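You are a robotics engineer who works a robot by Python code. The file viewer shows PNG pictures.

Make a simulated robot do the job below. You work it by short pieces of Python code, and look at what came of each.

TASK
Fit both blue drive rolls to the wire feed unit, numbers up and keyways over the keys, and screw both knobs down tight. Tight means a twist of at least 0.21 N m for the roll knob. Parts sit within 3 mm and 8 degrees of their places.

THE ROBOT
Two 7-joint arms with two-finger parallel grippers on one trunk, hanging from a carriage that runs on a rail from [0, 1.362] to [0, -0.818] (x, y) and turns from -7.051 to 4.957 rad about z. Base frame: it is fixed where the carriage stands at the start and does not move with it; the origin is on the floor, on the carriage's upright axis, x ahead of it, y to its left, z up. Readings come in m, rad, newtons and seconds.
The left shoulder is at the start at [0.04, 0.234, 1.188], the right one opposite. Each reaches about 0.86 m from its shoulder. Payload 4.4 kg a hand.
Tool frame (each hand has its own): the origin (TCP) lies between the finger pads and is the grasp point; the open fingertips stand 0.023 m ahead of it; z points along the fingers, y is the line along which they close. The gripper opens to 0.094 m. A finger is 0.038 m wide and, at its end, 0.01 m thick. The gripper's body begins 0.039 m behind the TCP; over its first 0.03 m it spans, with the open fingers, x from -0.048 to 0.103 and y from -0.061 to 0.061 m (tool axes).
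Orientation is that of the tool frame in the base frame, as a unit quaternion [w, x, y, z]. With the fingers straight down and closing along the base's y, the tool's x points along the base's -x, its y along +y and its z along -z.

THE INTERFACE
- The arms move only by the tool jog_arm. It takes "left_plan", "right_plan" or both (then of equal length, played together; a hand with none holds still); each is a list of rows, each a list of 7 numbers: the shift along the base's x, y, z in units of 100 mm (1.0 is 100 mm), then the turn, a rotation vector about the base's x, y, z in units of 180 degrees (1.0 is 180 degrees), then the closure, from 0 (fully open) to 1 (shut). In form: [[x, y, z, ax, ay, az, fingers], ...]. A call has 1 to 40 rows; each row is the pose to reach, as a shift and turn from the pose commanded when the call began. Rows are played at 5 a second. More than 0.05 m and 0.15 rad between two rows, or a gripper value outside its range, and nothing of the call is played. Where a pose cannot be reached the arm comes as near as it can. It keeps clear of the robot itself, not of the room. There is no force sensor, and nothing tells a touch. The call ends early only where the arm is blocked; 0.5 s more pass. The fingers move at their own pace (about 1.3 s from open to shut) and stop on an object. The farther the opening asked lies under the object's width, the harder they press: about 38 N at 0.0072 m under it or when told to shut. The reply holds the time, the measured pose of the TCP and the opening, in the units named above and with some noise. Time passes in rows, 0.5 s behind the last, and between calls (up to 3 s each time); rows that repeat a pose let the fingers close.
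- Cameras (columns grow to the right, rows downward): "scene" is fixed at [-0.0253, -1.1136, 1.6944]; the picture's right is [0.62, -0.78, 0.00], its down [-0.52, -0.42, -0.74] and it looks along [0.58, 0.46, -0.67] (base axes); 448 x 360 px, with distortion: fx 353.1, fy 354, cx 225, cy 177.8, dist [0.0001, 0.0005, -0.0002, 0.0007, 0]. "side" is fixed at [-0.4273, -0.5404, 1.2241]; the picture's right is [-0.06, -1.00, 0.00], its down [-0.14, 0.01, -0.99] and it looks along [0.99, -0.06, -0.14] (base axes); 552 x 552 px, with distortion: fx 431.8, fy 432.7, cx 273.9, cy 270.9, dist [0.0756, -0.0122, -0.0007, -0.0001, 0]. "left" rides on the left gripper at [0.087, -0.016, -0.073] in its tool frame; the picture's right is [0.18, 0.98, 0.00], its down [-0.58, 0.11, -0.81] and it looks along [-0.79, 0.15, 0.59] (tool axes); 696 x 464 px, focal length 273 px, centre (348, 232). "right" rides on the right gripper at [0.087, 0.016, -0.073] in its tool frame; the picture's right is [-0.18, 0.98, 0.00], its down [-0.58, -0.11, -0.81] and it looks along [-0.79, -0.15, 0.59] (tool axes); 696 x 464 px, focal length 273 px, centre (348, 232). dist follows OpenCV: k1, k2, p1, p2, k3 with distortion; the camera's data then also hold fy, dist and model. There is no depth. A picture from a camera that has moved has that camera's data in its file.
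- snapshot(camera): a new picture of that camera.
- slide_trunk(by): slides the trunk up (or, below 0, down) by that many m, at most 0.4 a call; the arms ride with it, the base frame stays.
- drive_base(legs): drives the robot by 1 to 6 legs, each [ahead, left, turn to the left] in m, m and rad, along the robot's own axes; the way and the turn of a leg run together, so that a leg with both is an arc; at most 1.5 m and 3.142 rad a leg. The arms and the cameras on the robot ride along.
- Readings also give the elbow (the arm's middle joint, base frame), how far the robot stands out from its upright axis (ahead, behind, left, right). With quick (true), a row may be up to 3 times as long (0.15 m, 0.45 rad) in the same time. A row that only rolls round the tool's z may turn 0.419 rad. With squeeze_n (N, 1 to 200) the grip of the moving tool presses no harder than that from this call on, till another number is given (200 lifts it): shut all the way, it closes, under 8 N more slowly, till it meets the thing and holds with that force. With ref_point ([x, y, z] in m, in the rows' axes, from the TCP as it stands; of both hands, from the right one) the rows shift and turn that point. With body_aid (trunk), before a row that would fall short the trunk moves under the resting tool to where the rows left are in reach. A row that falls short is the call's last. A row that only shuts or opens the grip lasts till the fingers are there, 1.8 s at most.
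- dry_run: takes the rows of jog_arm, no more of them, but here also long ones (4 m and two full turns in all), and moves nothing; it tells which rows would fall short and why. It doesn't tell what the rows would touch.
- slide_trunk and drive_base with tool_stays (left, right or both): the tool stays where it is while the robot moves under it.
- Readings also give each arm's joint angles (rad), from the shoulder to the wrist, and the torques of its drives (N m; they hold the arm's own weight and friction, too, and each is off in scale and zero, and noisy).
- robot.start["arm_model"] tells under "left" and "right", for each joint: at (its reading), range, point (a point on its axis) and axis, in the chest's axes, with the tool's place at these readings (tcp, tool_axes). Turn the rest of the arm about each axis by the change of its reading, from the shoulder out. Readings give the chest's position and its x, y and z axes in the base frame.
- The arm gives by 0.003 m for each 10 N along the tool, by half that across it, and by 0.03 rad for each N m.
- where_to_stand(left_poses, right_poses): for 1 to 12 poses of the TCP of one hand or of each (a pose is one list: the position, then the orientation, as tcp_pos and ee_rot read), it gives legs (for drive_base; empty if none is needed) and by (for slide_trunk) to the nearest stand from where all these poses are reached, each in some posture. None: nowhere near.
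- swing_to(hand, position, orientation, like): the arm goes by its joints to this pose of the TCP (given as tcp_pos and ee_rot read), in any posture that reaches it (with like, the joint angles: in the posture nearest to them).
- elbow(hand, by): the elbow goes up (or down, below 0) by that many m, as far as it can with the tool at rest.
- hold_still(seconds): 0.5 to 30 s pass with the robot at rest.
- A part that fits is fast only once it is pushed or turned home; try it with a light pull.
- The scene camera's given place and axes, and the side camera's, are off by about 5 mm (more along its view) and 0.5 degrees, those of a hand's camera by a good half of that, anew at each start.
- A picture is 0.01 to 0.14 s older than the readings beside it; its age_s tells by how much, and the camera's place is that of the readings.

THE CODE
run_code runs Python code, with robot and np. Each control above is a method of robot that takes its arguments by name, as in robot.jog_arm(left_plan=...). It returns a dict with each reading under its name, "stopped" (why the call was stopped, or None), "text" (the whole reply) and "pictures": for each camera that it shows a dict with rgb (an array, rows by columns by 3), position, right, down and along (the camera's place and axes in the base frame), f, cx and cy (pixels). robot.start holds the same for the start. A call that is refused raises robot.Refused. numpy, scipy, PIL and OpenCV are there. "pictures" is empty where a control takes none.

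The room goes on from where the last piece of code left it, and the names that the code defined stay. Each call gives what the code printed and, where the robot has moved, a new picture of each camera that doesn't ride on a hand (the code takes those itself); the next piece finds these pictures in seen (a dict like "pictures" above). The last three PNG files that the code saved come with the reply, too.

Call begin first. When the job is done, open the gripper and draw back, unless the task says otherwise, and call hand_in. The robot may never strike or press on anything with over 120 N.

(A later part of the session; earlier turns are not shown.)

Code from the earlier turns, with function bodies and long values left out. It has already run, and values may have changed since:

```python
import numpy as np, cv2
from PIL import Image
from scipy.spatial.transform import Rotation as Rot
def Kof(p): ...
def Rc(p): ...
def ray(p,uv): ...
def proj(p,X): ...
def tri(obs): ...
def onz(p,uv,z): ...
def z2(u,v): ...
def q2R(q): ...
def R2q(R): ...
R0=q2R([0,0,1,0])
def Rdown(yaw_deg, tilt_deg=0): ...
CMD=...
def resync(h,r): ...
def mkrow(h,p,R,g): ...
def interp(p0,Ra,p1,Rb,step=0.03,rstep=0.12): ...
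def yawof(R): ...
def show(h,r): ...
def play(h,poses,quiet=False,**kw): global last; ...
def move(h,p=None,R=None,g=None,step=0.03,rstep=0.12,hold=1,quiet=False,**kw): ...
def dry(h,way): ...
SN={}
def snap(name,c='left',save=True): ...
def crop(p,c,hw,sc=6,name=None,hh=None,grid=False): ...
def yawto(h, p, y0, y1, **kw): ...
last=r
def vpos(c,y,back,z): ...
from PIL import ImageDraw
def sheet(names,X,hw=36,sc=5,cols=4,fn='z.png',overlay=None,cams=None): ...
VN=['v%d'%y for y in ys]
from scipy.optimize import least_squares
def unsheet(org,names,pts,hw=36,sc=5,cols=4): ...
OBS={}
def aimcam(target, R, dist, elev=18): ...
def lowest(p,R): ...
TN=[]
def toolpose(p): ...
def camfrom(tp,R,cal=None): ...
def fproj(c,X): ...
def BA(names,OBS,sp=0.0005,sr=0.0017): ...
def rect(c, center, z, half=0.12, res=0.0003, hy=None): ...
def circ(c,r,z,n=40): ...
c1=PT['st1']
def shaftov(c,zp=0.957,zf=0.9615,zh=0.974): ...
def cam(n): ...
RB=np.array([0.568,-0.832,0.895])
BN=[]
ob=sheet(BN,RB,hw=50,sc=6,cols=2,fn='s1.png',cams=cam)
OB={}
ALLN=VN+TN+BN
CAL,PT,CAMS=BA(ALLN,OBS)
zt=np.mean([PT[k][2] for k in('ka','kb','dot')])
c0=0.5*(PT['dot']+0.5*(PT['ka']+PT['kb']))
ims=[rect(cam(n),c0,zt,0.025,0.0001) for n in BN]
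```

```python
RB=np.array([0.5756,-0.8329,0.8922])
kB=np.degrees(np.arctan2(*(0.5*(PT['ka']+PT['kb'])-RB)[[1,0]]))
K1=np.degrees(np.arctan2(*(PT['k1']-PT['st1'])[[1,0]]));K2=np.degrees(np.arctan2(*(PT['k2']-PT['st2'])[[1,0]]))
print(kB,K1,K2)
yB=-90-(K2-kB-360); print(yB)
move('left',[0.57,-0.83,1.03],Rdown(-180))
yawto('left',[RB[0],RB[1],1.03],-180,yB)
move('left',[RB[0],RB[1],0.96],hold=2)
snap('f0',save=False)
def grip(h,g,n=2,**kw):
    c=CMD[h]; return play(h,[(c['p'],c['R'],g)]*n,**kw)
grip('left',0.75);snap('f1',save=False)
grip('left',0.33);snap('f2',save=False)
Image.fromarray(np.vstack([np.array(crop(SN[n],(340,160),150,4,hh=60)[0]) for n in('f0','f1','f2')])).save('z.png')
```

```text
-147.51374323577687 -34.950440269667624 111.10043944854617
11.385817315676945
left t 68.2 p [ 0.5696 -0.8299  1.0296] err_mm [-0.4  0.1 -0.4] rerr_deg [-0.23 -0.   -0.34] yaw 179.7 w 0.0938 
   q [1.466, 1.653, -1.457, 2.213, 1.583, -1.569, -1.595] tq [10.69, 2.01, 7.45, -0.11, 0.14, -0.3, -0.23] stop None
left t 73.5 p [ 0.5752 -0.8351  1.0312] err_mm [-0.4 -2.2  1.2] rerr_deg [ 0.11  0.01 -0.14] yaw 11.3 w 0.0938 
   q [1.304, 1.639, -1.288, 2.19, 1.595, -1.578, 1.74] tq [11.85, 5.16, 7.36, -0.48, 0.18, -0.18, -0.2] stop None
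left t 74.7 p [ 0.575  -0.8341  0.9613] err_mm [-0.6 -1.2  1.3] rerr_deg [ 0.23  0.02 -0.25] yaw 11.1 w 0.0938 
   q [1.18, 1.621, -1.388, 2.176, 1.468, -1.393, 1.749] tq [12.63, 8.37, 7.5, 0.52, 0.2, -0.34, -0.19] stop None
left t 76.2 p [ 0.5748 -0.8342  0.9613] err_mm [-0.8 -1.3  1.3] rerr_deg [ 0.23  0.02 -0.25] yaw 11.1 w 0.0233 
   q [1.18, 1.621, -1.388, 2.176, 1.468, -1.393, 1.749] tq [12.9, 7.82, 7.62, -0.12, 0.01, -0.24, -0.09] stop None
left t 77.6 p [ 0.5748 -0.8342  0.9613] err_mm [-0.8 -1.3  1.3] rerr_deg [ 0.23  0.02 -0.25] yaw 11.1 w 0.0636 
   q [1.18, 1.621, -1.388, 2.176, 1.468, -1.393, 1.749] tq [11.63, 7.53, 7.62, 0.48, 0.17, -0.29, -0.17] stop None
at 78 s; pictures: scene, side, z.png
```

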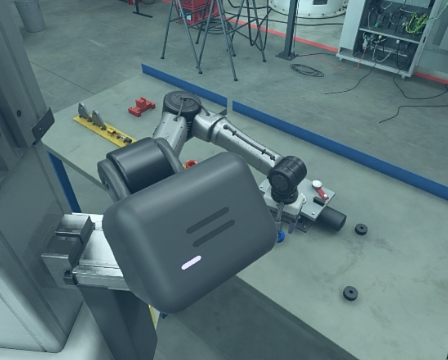

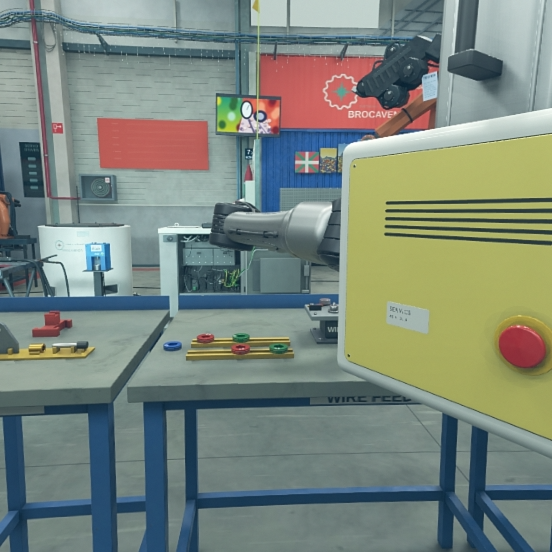

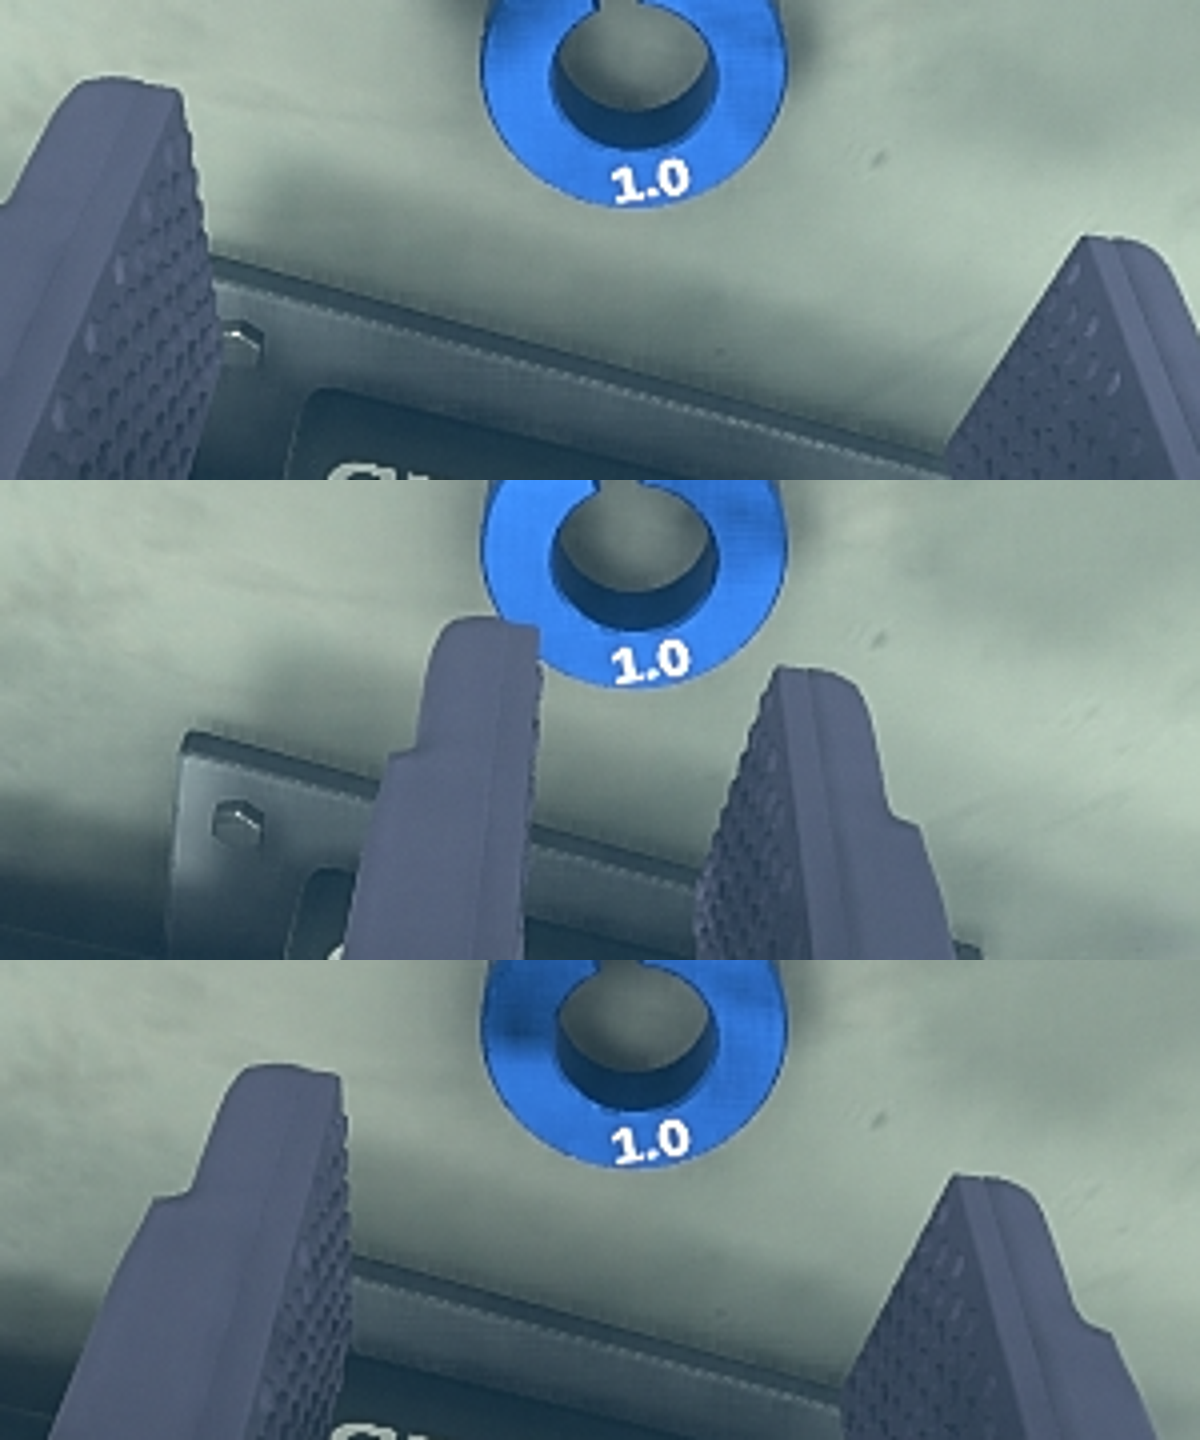

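```python
TC=camfrom(np.zeros(3),Rot.identity())
def f2px(u,v): return np.array([190+u/4-0.5,100+v/4-0.5])
L=[(0.0938,f2px(179,90)),(0.0233,f2px(538,627-480)),(0.0636,f2px(339,1075-960))]
Rr=[(0.0938,f2px(1084,236)),(0.0233,f2px(776,666-480)),(0.0636,f2px(953,1175-960))]
def res(x):
    return np.concatenate([fproj(TC,[x[0],x[1]-w/2-x[3],x[2]])-uv for w,uv in L]+[fproj(TC,[x[0],x[1]+w/2+x[3],x[2]])-uv for w,uv in Rr])
o=least_squares(res,[0.015,0,0.023,0],x_scale=1e-3);print(o.x,o.fun)
def rectov(c,center,z,half=0.03,res=0.0001,circles=(0.022,0.0115),ang=None):
    im=Image.fromarray(rect(c,center,z,half,res));d=ImageDraw.Draw(im);m=half/res
    for r_ in circles:
        for a in np.radians(np.arange(0,360,6)):
            u,v=m+r_/res*np.cos(a),m+r_/res*np.sin(a); d.ellipse((u-1,v-1,u+1,v+1),fill=(255,0,0))
    if ang is not None:
        a=np.radians(ang); d.line((m,m,m-np.sin(a)*m,m-np.cos(a)*m),fill=(255,255,0))
    return np.array(im)
Image.fromarray(rectov(cam('f0'),RB,RB[2],ang=kB)).save('z.png')
```

```text
[0.0177 0.0005 0.0225 0.0009] [ 0.0975 -0.0887  0.2281  0.1797 -0.3387  0.0521 -0.3349 -0.1124 -0.0402 -0.0026  0.3885 -0.0356]
at 78 s; pictures: z.png
```

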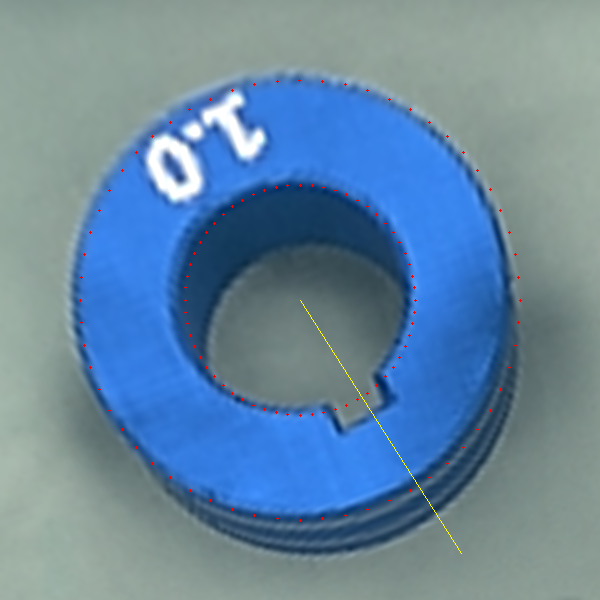

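```python
CMD['left']['p']=CMD['left']['p']+np.array([-0.0003,-0.0010,0.0006])
CMD['left']['R']=Rot.from_euler('z',-0.22,degrees=True)*CMD['left']['R']
RB=np.array([0.5759,-0.8324,0.8922])
move('left',[RB[0],RB[1],0.925],Rdown(yB),step=0.015,hold=2)
snap('g0',save=False)
move('left',[RB[0],RB[1],0.905],step=0.007,hold=2)
snap('g1')
tp,R=toolpose(SN['g1']);print(tp)
Image.fromarray(np.hstack([rectov(cam(n),RB,RB[2],ang=kB) for n in('g0','g1')])).save('z.png')
```

```text
left t 78.7 p [ 0.5758 -0.8315  0.9241] err_mm [-0.1  0.9 -0.9] rerr_deg [0.23 0.02 0.21] yaw 11.6 w 0.0636 
   q [1.117, 1.602, -1.435, 2.149, 1.405, -1.302, 1.763] tq [13.06, 9.0, 8.09, 0.98, 0.24, -0.38, -0.13] stop None
left t 79.8 p [ 0.5758 -0.8312  0.9051] err_mm [-0.1  1.2  0.1] rerr_deg [0.23 0.02 0.21] yaw 11.6 w 0.0636 
   q [1.086, 1.585, -1.457, 2.131, 1.374, -1.258, 1.77] tq [12.73, 9.42, 7.56, 1.13, 0.14, -0.25, -0.17] stop None
[ 0.5752 -0.8323  0.9052]
at 80 s; pictures: scene, side, g1.png, z.png
```

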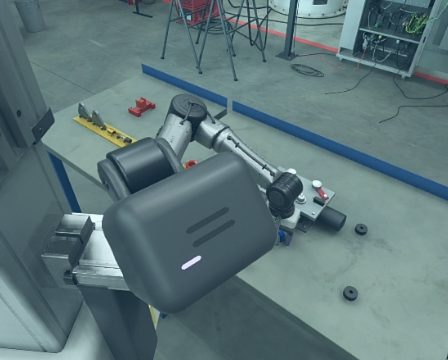

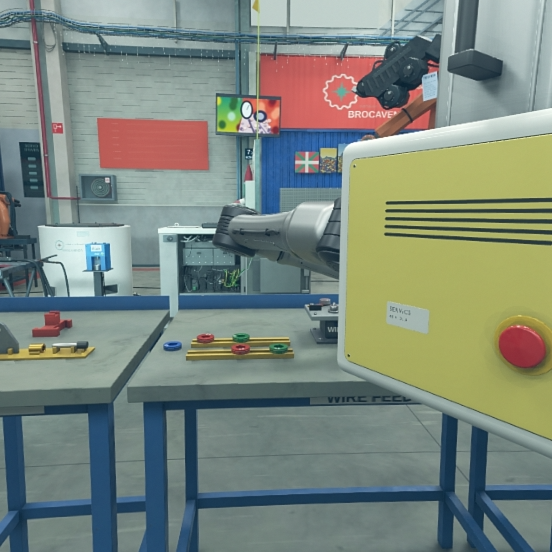

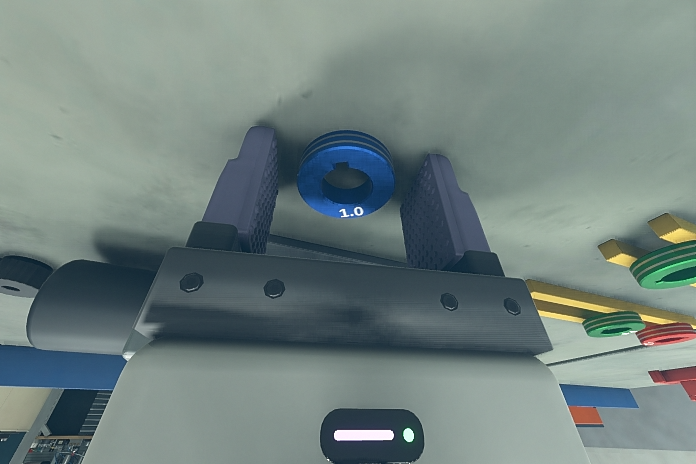

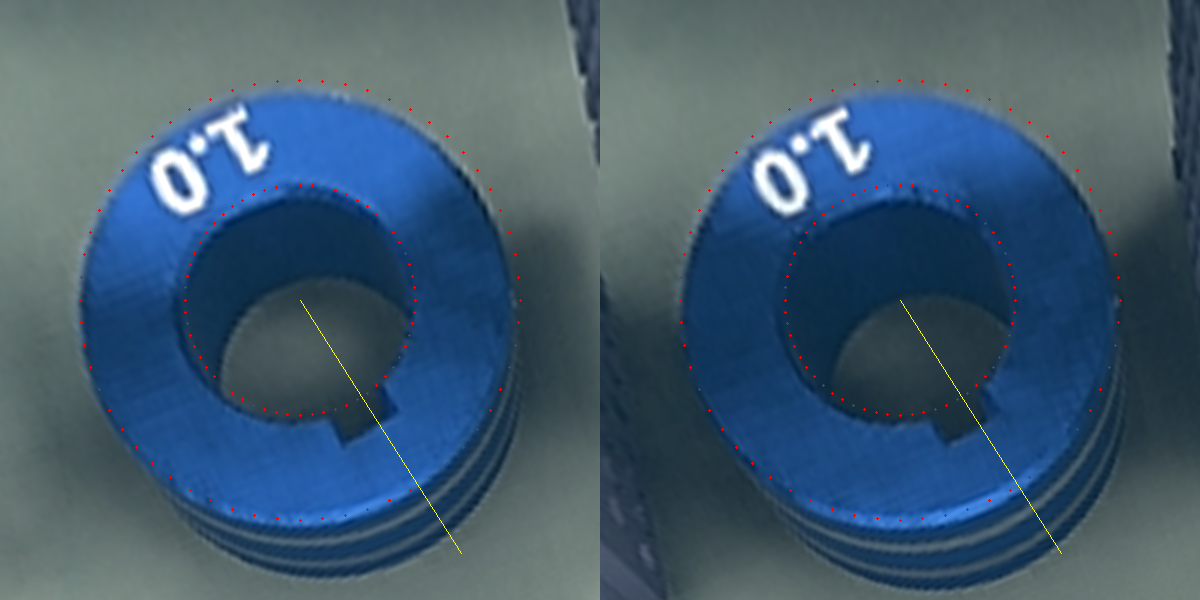

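```python
move('left',[RB[0],RB[1],0.9045],hold=1,quiet=True)
grip('left',1.0,n=3,squeeze_n=35)
snap('g2',save=False)
move('left',[RB[0],RB[1],0.93],step=0.008)
move('left',[RB[0],RB[1],1.04],hold=2)
snap('g3')
def toolcam(n):
    # camera in a frame fixed to the tool, turned so that z is up (as at yaw 0)
    c=camfrom(np.zeros(3),R0);c['rgb']=SN[n]['rgb'];return c
Image.fromarray(np.hstack([rectov(toolcam(n),(0,0),-0.0128,ang=kB-yB) for n in('g2','g3')])).save('z.png')
```

```text
left t 81.9 p [ 0.5761 -0.8334  0.9046] err_mm [ 0.2 -1.   0.1] rerr_deg [0.23 0.02 0.21] yaw 11.6 w 0.0426 
   q [1.084, 1.585, -1.457, 2.129, 1.372, -1.255, 1.77] tq [12.59, 9.22, 7.54, 0.89, 0.16, -0.36, -0.09] stop None
left t 83.1 p [ 0.5766 -0.8328  0.9301] err_mm [ 0.7 -0.4  0.1] rerr_deg [0.23 0.02 0.09] yaw 11.5 w 0.0426 
   q [1.114, 1.606, -1.412, 2.154, 1.417, -1.316, 1.759] tq [13.11, 8.69, 8.09, -0.12, 0.16, -0.38, -0.19] stop None
left t 84.4 p [ 0.5749 -0.8337  1.0405] err_mm [-1.  -1.3  0.5] rerr_deg [0.23 0.02 0.21] yaw 11.6 w 0.0426 
   q [1.243, 1.642, -1.199, 2.189, 1.616, -1.597, 1.744] tq [12.38, 5.36, 8.11, -0.86, 0.07, -0.35, -0.13] stop None
at 84 s; pictures: scene, side, g3.png, z.png
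```

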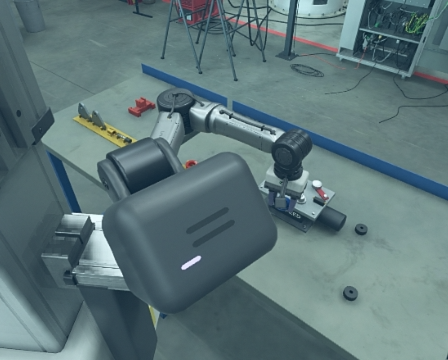

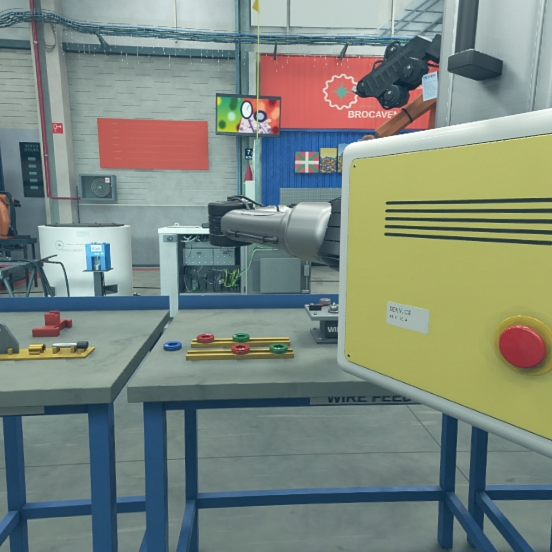

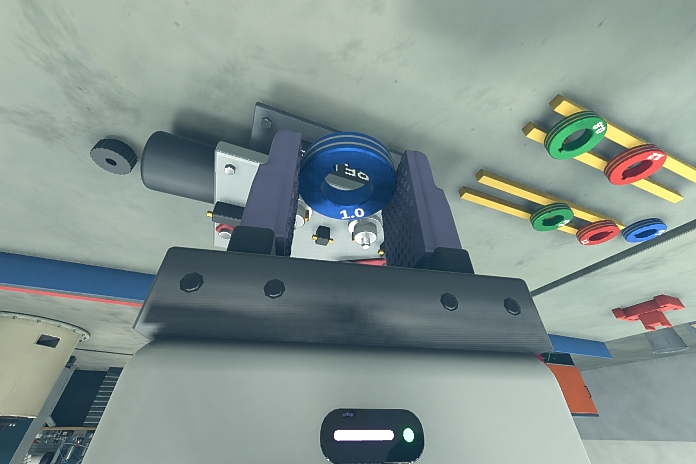

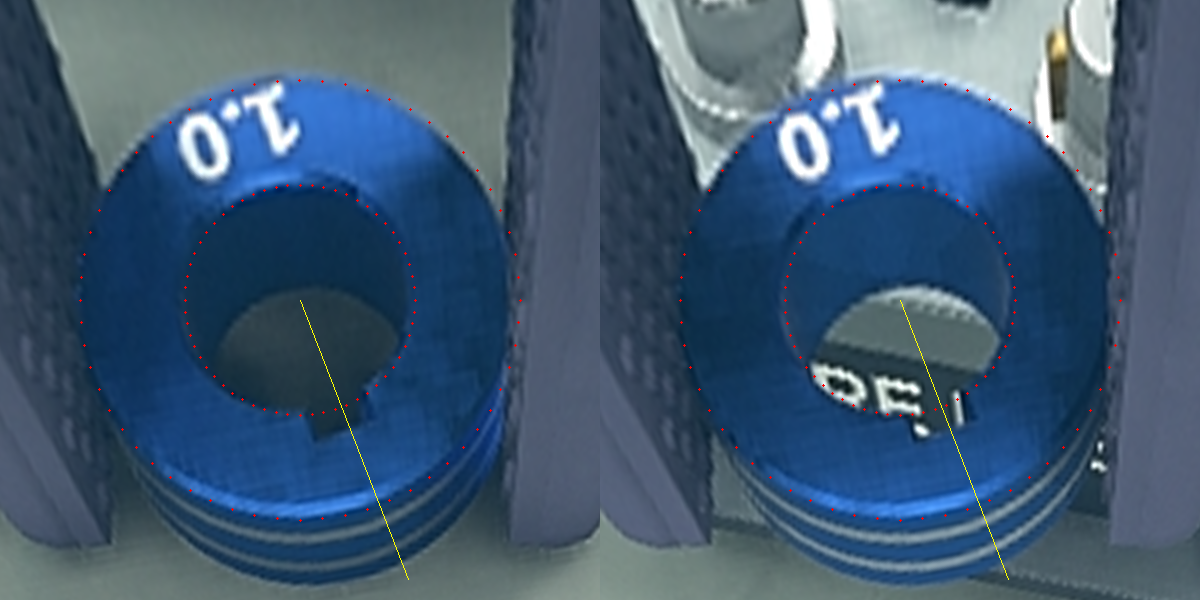

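```python
def BA(names,OBS,sp=0.0005,sr=0.0017):
    keys=list(OBS);TP={n:toolpose(SN[n]) for n in names}
    X0=[tri([(SN[n],uv) for n,uv in OBS[k].items()])[0] for k in keys]
    def unpack(x):
        cal=np.r_[x[:6],0,0];d=x[10:10+6*len(names)].reshape(-1,6);X=x[10+6*len(names):].reshape(-1,3)
        cams={n:camfrom(TP[n][0]+d[i,:3],Rot.from_rotvec(d[i,3:])*TP[n][1],cal) for i,n in enumerate(names)}
        return cal,d,X,cams
    def res(x):
        cal,d,X,cams=unpack(x);f=x[6:10];tc=camfrom(np.zeros(3),Rot.identity(),cal)
        e=[(fproj(cams[n],X[j])-uv)/0.3 for j,k in enumerate(keys) for n,uv in OBS[k].items()]
        e+=[(fproj(tc,[f[0],f[1]-w/2-f[3],f[2]])-uv)/0.4 for w,uv in L]+[(fproj(tc,[f[0],f[1]+w/2+f[3],f[2]])-uv)/0.4 for w,uv in Rr]
        return np.r_[np.concatenate(e),cal[:3]/0.0025,cal[3:6]/0.005,(d[:,:3]/sp).ravel(),(d[:,3:]/sr).ravel(),f[1]/0.0001,(f[2]-0.0227)/0.0006]
    x0=np.r_[np.zeros(6),0.0177,0,0.023,0.0009,np.zeros(6*len(names)),np.ravel(X0)]
    o=least_squares(res,x0,x_scale=0.001,loss='soft_l1',f_scale=2)
    cal,d,X,cams=unpack(o.x)
    sd=np.sqrt(np.diag(np.linalg.inv(o.jac.T@o.jac)))
    ne=2*sum(len(v) for v in OBS.values())
    print('rms px',0.3*np.sqrt(np.mean(o.fun[:ne]**2)),'cal mm',cal[:3]*1e3,'deg',np.degrees(cal[3:6]),'sd',sd[:3]*1e3,np.degrees(sd[3:6]),o.x[6:10])
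    for j,k in enumerate(keys): print(k,X[j],sd[10+6*len(names)+3*j:][:3]*1e3)
    return cal,dict(zip(keys,X)),cams
CAL,PT,CAMS=BA(ALLN,OBS)
for n in ALLN: CAMS[n]['rgb']=SN[n]['rgb']
c1=PT['st1'];c2=PT['st2']
K1=np.degrees(np.arctan2(*(PT['k1']-PT['st1'])[[1,0]]));K2=np.degrees(np.arctan2(*(PT['k2']-PT['st2'])[[1,0]]));print(K1,K2)
yawto('left',[c2[0],c2[1],1.04],yB,-89)
snap('h0',save=False)
move('left',[c2[0],c2[1],1.016],step=0.008,hold=2)
snap('h1')
Image.fromarray(np.hstack([rectov(toolcam(n),(0,0),-0.0128,ang=kB-yB) for n in('h0','h1')])).save('z.png')
sheet(['h0','h1'],[c2[0],c2[1],0.975],hw=60,sc=6,cols=2,fn='s1.png',overlay=shaftov(c2,0.956,0.9612,0.9735),cams=cam)
```

```text
rms px 0.22941265108992395 cal mm [-1.4765  0.2347 -2.4414] deg [0.0883 0.1974 0.0433] sd [0.71   0.3652 0.7055] [0.1573 0.1362 0.0961] [0.018  0.0001 0.0224 0.0009]
st1 [ 0.6775 -0.7736  0.9817] [0.1886 0.247  0.6034]
k1 [ 0.6873 -0.7805  0.9711] [0.2048 0.2233 0.6405]
st2 [ 0.6776 -0.8412  0.9819] [0.1992 0.2733 0.6054]
k2 [ 0.6733 -0.8301  0.9708] [0.1911 0.2299 0.6406]
ka [ 0.5612 -0.8381  0.8923] [0.3741 0.4688 1.0869]
kb [ 0.5649 -0.8434  0.8922] [0.3681 0.4885 1.0892]
dot [ 0.5908 -0.8246  0.8915] [0.3654 0.4187 1.0633]
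mark [ 0.5474 -0.8599  0.8799] [0.4398 0.5931 1.2055]
-34.892985791836814 111.11889137715639
left t 87.6 p [ 0.6775 -0.8414  1.0387] err_mm [-0.1 -0.2 -1.3] rerr_deg [-0.08 -0.08 -0.03] yaw -89.0 w 0.0426 
   q [1.183, 1.543, -1.124, 1.827, 1.576, -1.632, -0.281] tq [14.77, 8.63, 9.14, 0.33, 0.03, -0.09, -0.17] stop None
left t 88.8 p [ 0.6783 -0.8417  1.0156] err_mm [ 0.7 -0.5 -0.4] rerr_deg [-0.08 -0.08  0.13] yaw -88.9 w 0.0426 
   q [1.143, 1.545, -1.15, 1.831, 1.559, -1.566, -0.278] tq [15.11, 10.19, 9.28, 0.61, 0.1, -0.35, -0.25] stop None
at 89 s; pictures: scene, side, h1.png, z.png, s1.png
```

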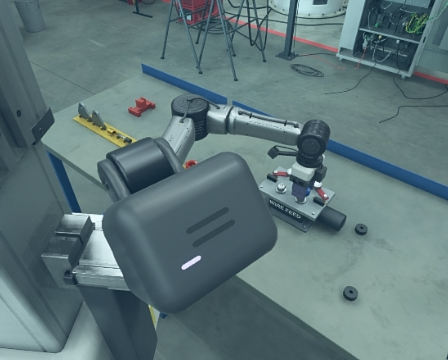

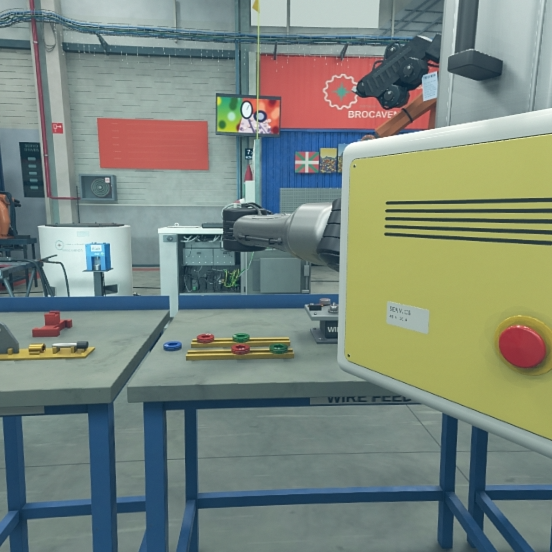

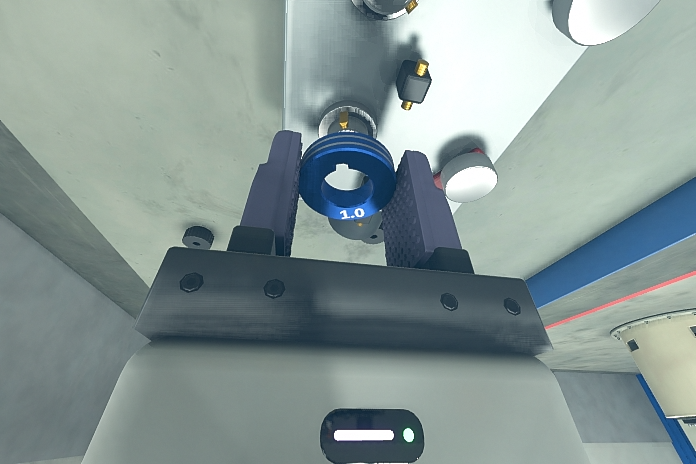

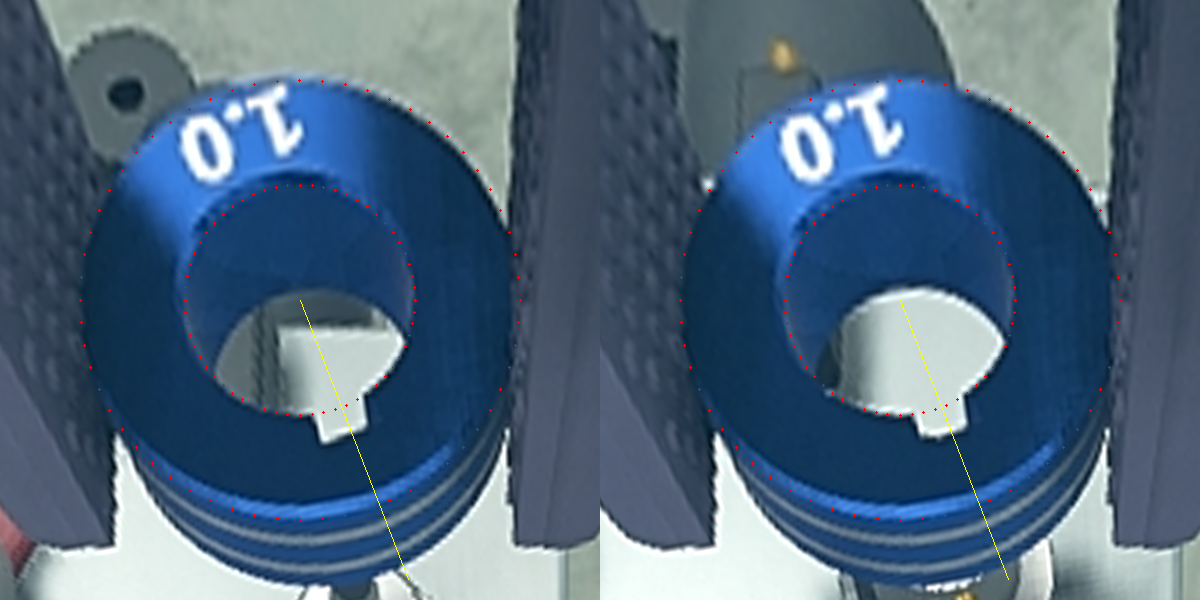

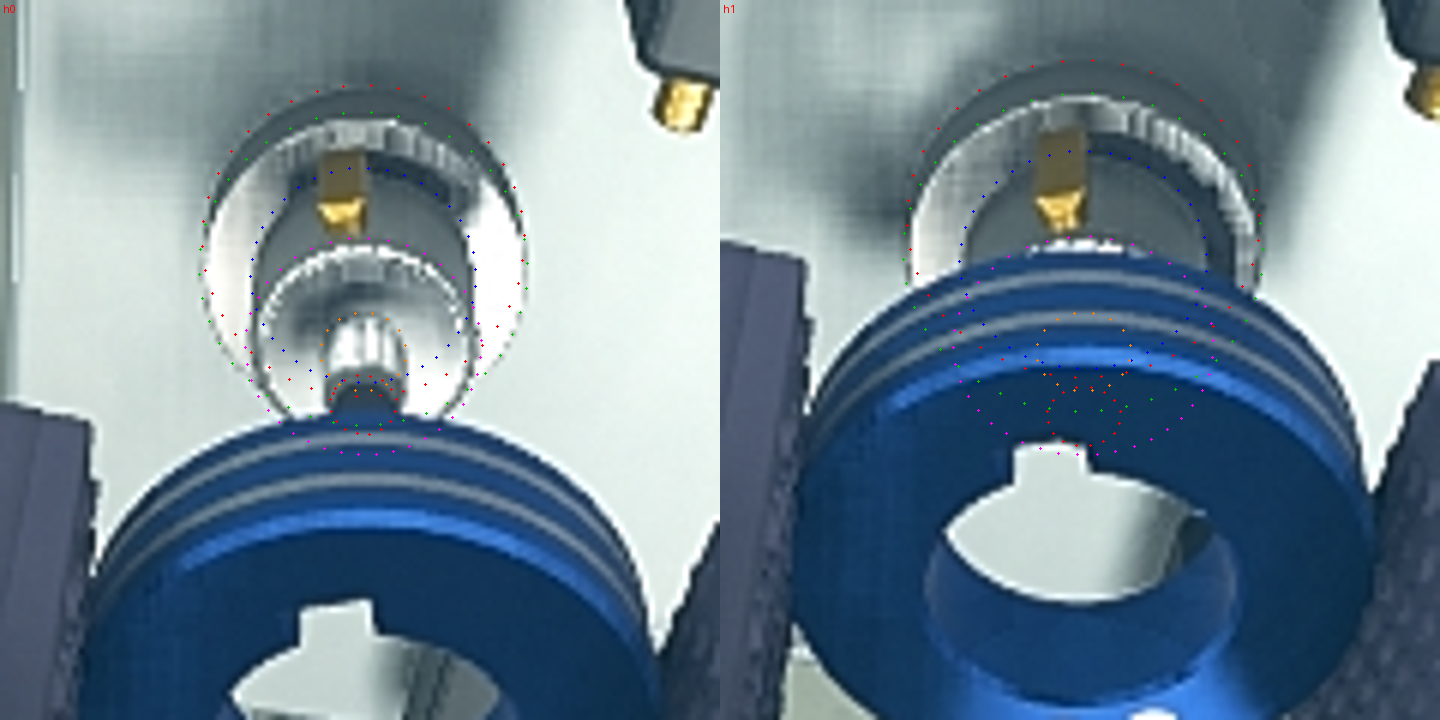

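```python
print(toolpose(SN['h0'])[0],toolpose(SN['h1'])[0])
tx,ty=0.6773,-0.8406
names=[]
for z in [1.002,0.9965]:
    move('left',[tx,ty,z],step=0.004,hold=2)
    n='i%d'%round(z*1e4);snap(n,save=False);names.append(n);print(toolpose(SN[n])[0])
sheet(names,[c2[0],c2[1],0.975],hw=60,sc=6,cols=2,fn='s1.png',overlay=shaftov(c2,0.956,0.9612,0.9735),cams=cam)
```

```text
[ 0.6776 -0.8414  1.0388] [ 0.6772 -0.8415  1.0146]
left t 90.1 p [ 0.6781 -0.8406  1.0025] err_mm [0.8 0.  0.5] rerr_deg [-0.08 -0.08  0.13] yaw -88.9 w 0.0426 
   q [1.121, 1.545, -1.164, 1.827, 1.548, -1.531, -0.281] tq [14.01, 9.54, 8.56, 0.17, 0.0, -0.17, -0.12] stop None
[ 0.6782 -0.8404  1.0022]
left t 91.0 p [ 0.6782 -0.8416  0.9962] err_mm [ 0.9 -1.  -0.3] rerr_deg [-0.08 -0.08  0.13] yaw -88.9 w 0.0426 
   q [1.112, 1.545, -1.171, 1.827, 1.545, -1.517, -0.279] tq [15.07, 9.31, 9.12, 0.41, 0.17, -0.34, -0.01] stop None
[ 0.6778 -0.8407  0.9961]
at 91 s; pictures: scene, side, s1.png
```

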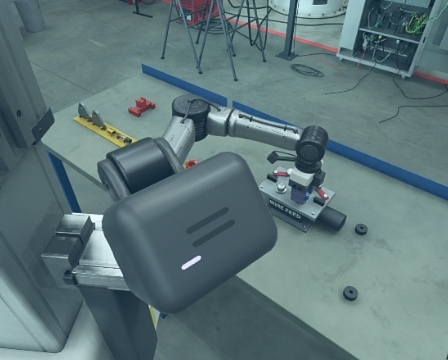

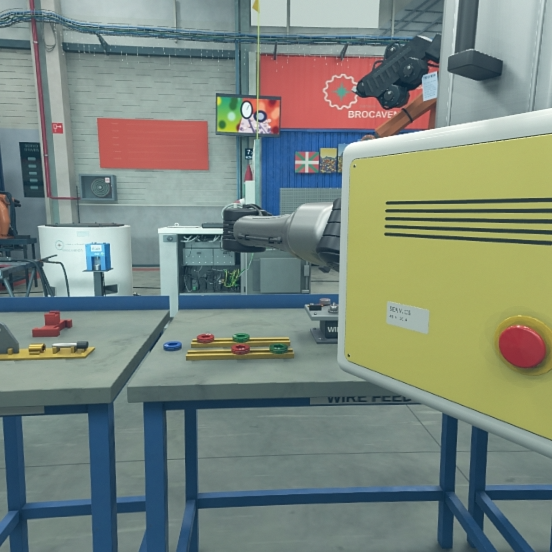

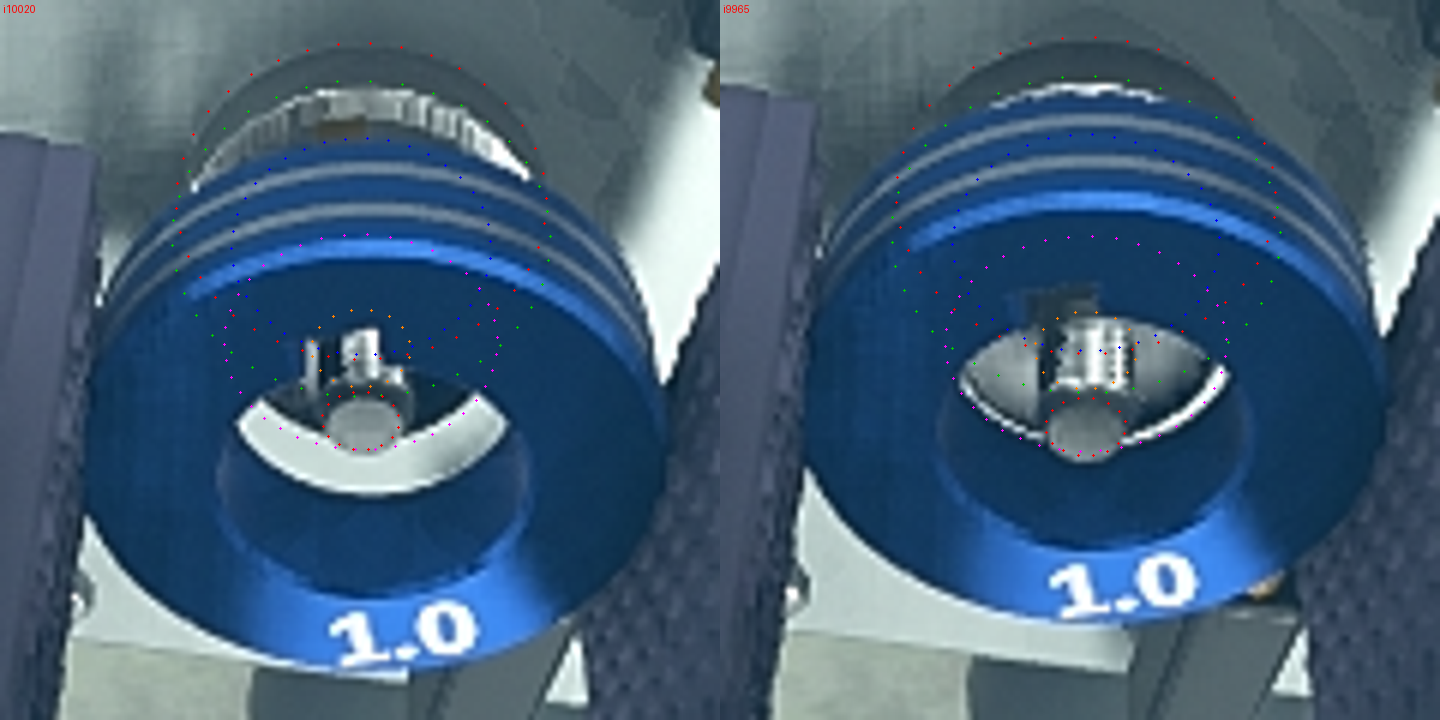

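```python
names=[]
for z in [0.9935,0.990]:
    move('left',[tx,ty,z],step=0.002,hold=2)
    n='i%d'%round(z*1e4);snap(n,save=False);names.append(n);print(toolpose(SN[n])[0])
    if last['left_tcp_pos'][2]-z>0.002: break
sheet(names,[c2[0],c2[1],0.975],hw=60,sc=6,cols=2,fn='s1.png',overlay=shaftov(c2,0.956,0.9612,0.9735),cams=cam)
```

```text
left t 91.9 p [ 0.6784 -0.8411  0.9939] err_mm [ 1.1 -0.5  0.4] rerr_deg [-0.24 -0.08  0.13] yaw -88.9 w 0.0426 
   q [1.107, 1.543, -1.175, 1.826, 1.543, -1.508, -0.279] tq [14.3, 10.81, 8.48, -0.31, -0.01, -0.65, -0.14] stop None
[ 0.6781 -0.841   0.9935]
left t 92.8 p [ 0.678  -0.8418  0.9906] err_mm [ 0.7 -1.2  0.6] rerr_deg [-0.16 -0.   -0.03] yaw -89.0 w 0.0426 
   q [1.101, 1.545, -1.178, 1.826, 1.541, -1.497, -0.281] tq [13.74, 11.08, 8.24, 0.1, -0.05, -0.84, -0.18] stop None
[ 0.6783 -0.8415  0.9903]
at 93 s; pictures: scene, side, s1.png
```

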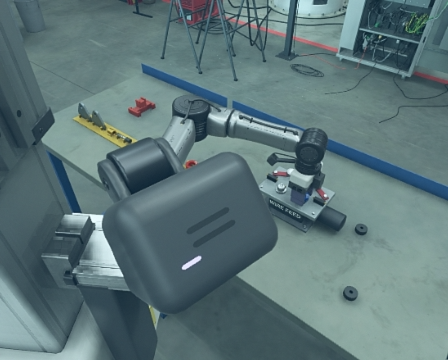

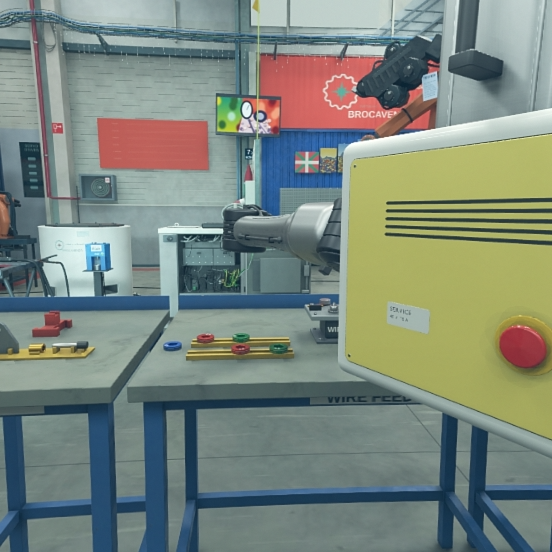

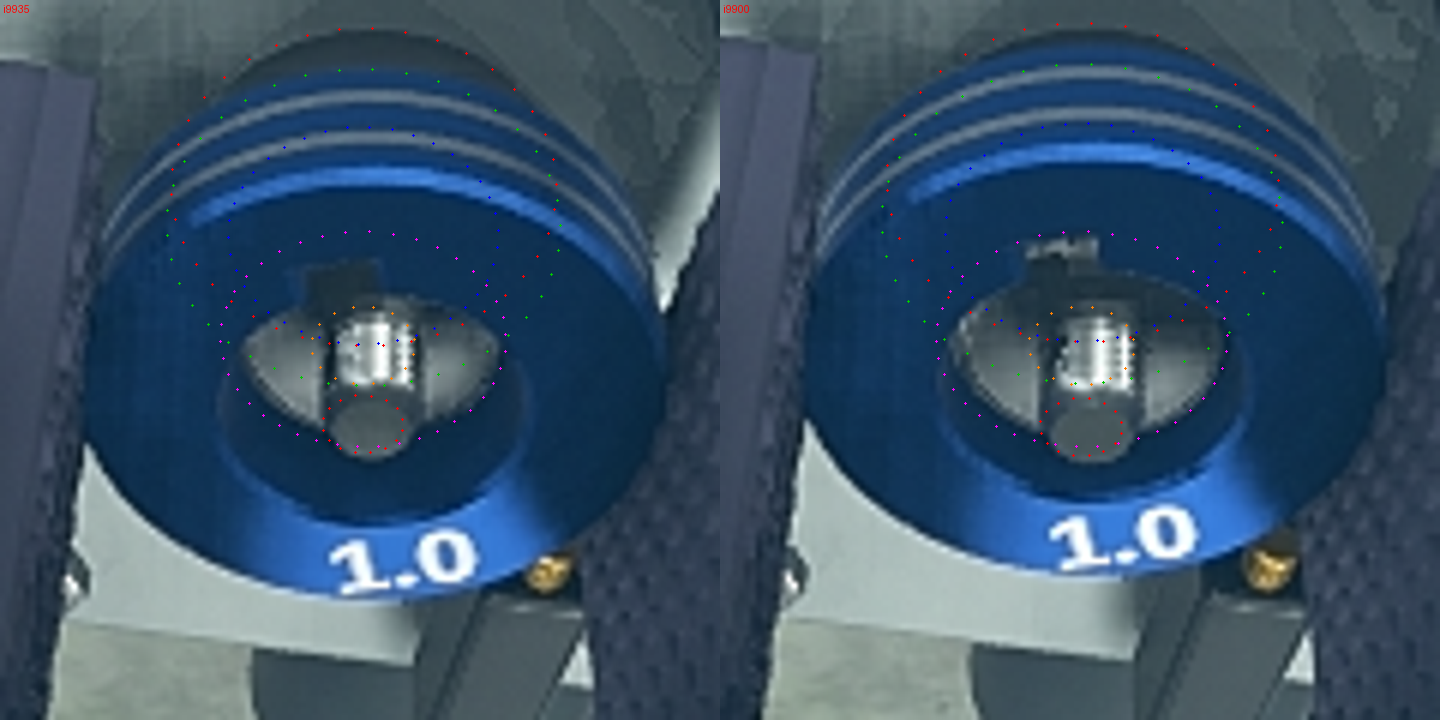

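```python
names=[]
for z in [0.9865,0.9845,0.982]:
    move('left',[tx+0.0003,ty-0.0002,z],step=0.002,hold=2)
    n='i%d'%round(z*1e4);snap(n,save=False);names.append(n);print(toolpose(SN[n])[0])
sheet(names,[c2[0],c2[1],0.975],hw=55,sc=4,cols=3,fn='s1.png',overlay=shaftov(c2,0.956,0.9612,0.9735),cams=cam)
```

```text
left t 93.7 p [ 0.6768 -0.8412  0.9871] err_mm [-0.8 -0.4  0.6] rerr_deg [-0.08  0.08 -0.03] yaw -89.0 w 0.0426 
   q [1.096, 1.541, -1.182, 1.822, 1.538, -1.491, -0.281] tq [14.29, 11.33, 7.71, -0.17, -0.14, -0.72, -0.06] stop None
[ 0.6773 -0.841   0.9868]
left t 94.6 p [ 0.6775 -0.8418  0.9857] err_mm [-0.1 -1.   1.2] rerr_deg [-0.08 -0.08  0.13] yaw -88.9 w 0.0426 
   q [1.093, 1.543, -1.183, 1.826, 1.534, -1.485, -0.278] tq [14.05, 11.07, 8.45, 0.63, 0.09, -0.83, -0.14] stop None
[ 0.6778 -0.8412  0.985 ]
left t 95.5 p [ 0.6777 -0.8418  0.9856] err_mm [ 0.1 -1.   3.6] rerr_deg [-0.16 -0.    0.13] yaw -88.9 w 0.0426 
   q [1.093, 1.541, -1.182, 1.824, 1.534, -1.487, -0.278] tq [12.29, 10.03, 6.33, -0.9, -0.39, -0.21, -0.2] stop None
[ 0.678  -0.8413  0.985 ]
at 96 s; pictures: scene, side, s1.png
```

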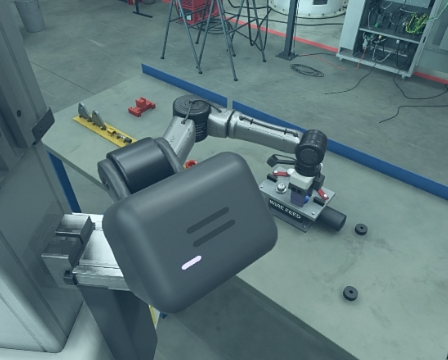

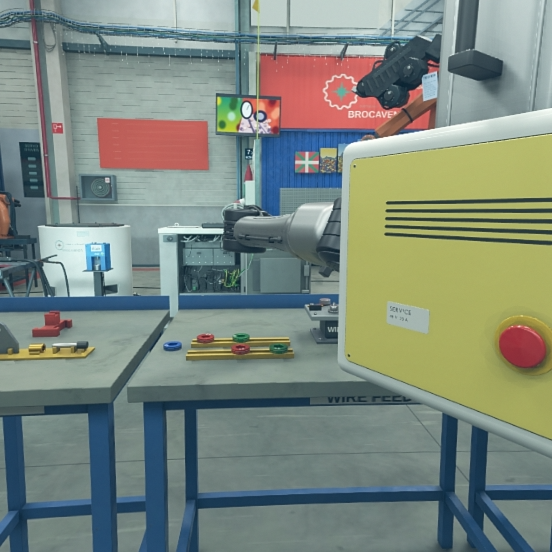

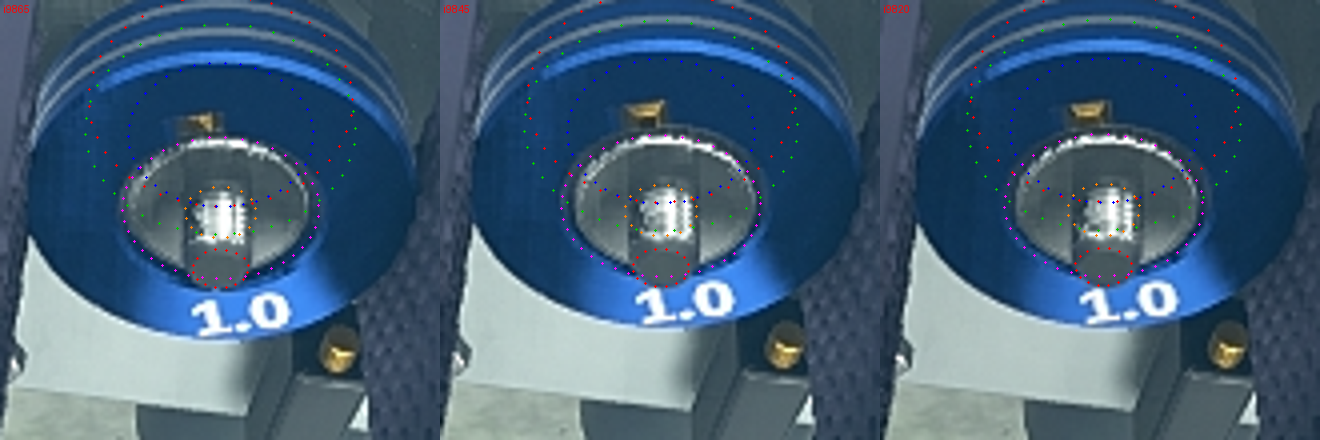

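```python
move('left',[tx+0.0005,ty-0.0005,0.9848],hold=1,quiet=True)
grip('left',0.36)
move('left',[tx,ty,1.03],step=0.012,hold=2)
snap('j0')
move('left',[0.66,-0.80,1.08],g=0.0)
RA=np.array([0.620,-0.356,0.892])
for y,t,dist,el in [(-90,0,0.19,20),(0,0,0.19,20),(0,20,0.17,15),(45,0,0.19,20),(90,0,0.19,20),(-180,0,0.19,20)]:
    R=Rdown(y,t);p=aimcam(RA,R,dist,el);print(y,t,p)
    dry('left',[([0.62,-0.55,1.08],Rdown(-90)),([0.62,-0.38,1.05],Rdown((y-90)/2)),(p,R)])
```

```text
left t 97.0 p [ 0.678  -0.8421  0.9842] err_mm [ 0.2 -1.  -0.6] rerr_deg [0.   0.   0.13] yaw -88.9 w 0.0609 
   q [1.091, 1.539, -1.182, 1.824, 1.534, -1.487, -0.278] tq [15.52, 10.16, 8.55, 0.61, 0.14, -0.23, -0.13] stop None
left t 98.3 p [ 0.6779 -0.8412  1.0296] err_mm [ 0.6 -0.6 -0.4] rerr_deg [ 0.   -0.16  0.13] yaw -88.9 w 0.0609 
   q [1.143, 1.546, -1.112, 1.833, 1.569, -1.604, -0.278] tq [15.22, 8.23, 9.07, -0.31, 0.13, -0.34, -0.11] stop None
left t 99.5 p [ 0.6607 -0.8006  1.0806] err_mm [ 0.7 -0.6  0.6] rerr_deg [-0.08 -0.08  0.13] yaw -88.9 w 0.0935 
   q [1.183, 1.667, -1.047, 1.916, 1.651, -1.688, -0.297] tq [11.84, 8.06, 8.35, -0.96, 0.13, -0.43, -0.18] stop None
-90 0 [ 0.6165 -0.3392  0.977 ]
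every row is in reach
0 0 [ 0.6032 -0.3595  0.977 ]
every row is in reach
0 20 [ 0.6238 -0.3596  0.954 ]
every row is in reach
45 0 [ 0.6106 -0.3703  0.977 ]
every row is in reach
90 0 [ 0.6235 -0.3728  0.977 ]
every row is in reach
-180 0 [ 0.6368 -0.3525  0.977 ]
every row is in reach
at 99 s; pictures: scene, side, j0.png
```

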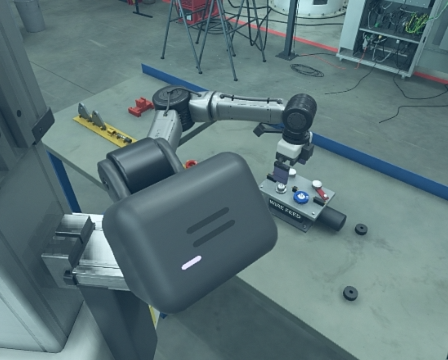

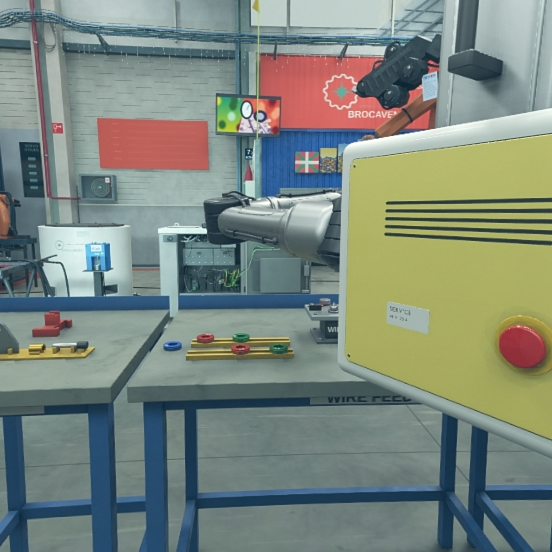

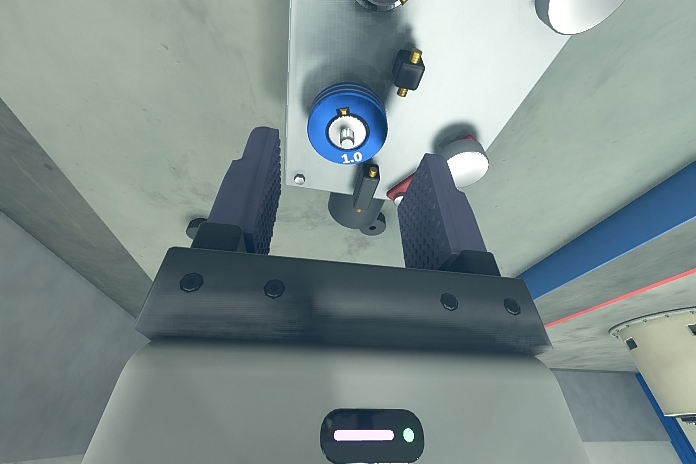

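```python
move('left',[0.62,-0.55,1.08],Rdown(-90));print(last['left_elbow'])
move('left',[0.617,-0.35,1.04],Rdown(-90));print(last['left_elbow'])
AN=[]
for y,t,dist,el in [(-90,0,0.19,20),(-45,25,0.18,15),(0,0,0.19,20)]:
    R=Rdown(y,t);p=aimcam(RA,R,dist,el)
    lo=lowest(p,R); print(y,t,p,lo)
    if lo<0.925: continue
    rr=dry('left',[(p,R)])
    if 'short' in rr['text']: continue
    move('left',p,R,hold=3);print(last['left_elbow'])
    n='A%d_%d'%(y,t); snap(n,save=False);AN.append(n)
Image.fromarray(np.hstack([rect(cam(n),RA,0.892,0.04,0.0002) for n in AN])).save('z.png')
Image.fromarray(SN[AN[-1]]['rgb']).save('s1.png')
```

```text
left t 101.8 p [ 0.6221 -0.5512  1.0805] err_mm [ 2.1 -1.2  0.5] rerr_deg [-0.24 -0.24  0.  ] yaw -90.0 w 0.0935 
   q [1.288, 2.299, -1.332, 1.981, 1.754, -1.515, -0.88] tq [-1.29, 6.97, 8.34, -0.52, 0.11, -0.35, -0.08] stop None
[0.3536, -0.3649, 1.2529]
left t 103.8 p [ 0.6188 -0.3507  1.0397] err_mm [ 1.8 -0.7 -0.3] rerr_deg [-0.24 -0.08 -0.  ] yaw -90.0 w 0.0935 
   q [1.396, 2.452, -1.559, 1.576, 1.709, -1.47, -1.461] tq [-7.29, 4.06, 8.21, -1.04, 0.01, -0.36, -0.12] stop None
[0.2935, -0.3447, 1.2304]
-90 0 [ 0.6165 -0.3392  0.977 ] 0.9539518935930767
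every row is in reach
left t 105.0 p [ 0.6174 -0.3405  0.9777] err_mm [ 0.9 -1.3  0.7] rerr_deg [-0.24 -0.08  0.  ] yaw -90.0 w 0.0935 
   q [1.475, 2.435, -1.717, 1.541, 1.655, -1.361, -1.487] tq [-7.17, 3.18, 8.98, -0.03, 0.04, -0.33, -0.09] stop None
[0.2948, -0.3442, 1.2049]
-45 25 [ 0.6215 -0.3643  0.9631] 0.9342084656953317
every row is in reach
left t 107.3 p [ 0.6216 -0.3636  0.9627] err_mm [ 0.1  0.7 -0.4] rerr_deg [-0.01 -0.11  0.05] yaw -44.9 w 0.0935 
   q [1.297, 2.232, -1.778, 1.539, 1.545, -1.534, -0.497] tq [-3.29, 7.05, 7.07, -1.33, -0.02, -0.73, -0.27] stop None
[0.3716, -0.3685, 1.2355]
0 0 [ 0.6032 -0.3595  0.977 ] 0.9539518935930767
every row is in reach
left t 109.6 p [ 0.6044 -0.3608  0.9771] err_mm [ 1.2 -1.3  0.1] rerr_deg [0.   0.11 0.23] yaw 0.2 w 0.0935 
   q [1.473, 2.468, -1.719, 1.646, 1.632, -1.356, 0.159] tq [-6.94, 1.3, 8.14, -1.03, 0.13, -0.31, -0.07] stop None
[0.2828, -0.3425, 1.2076]
at 110 s; pictures: scene, side, z.png, s1.png
```

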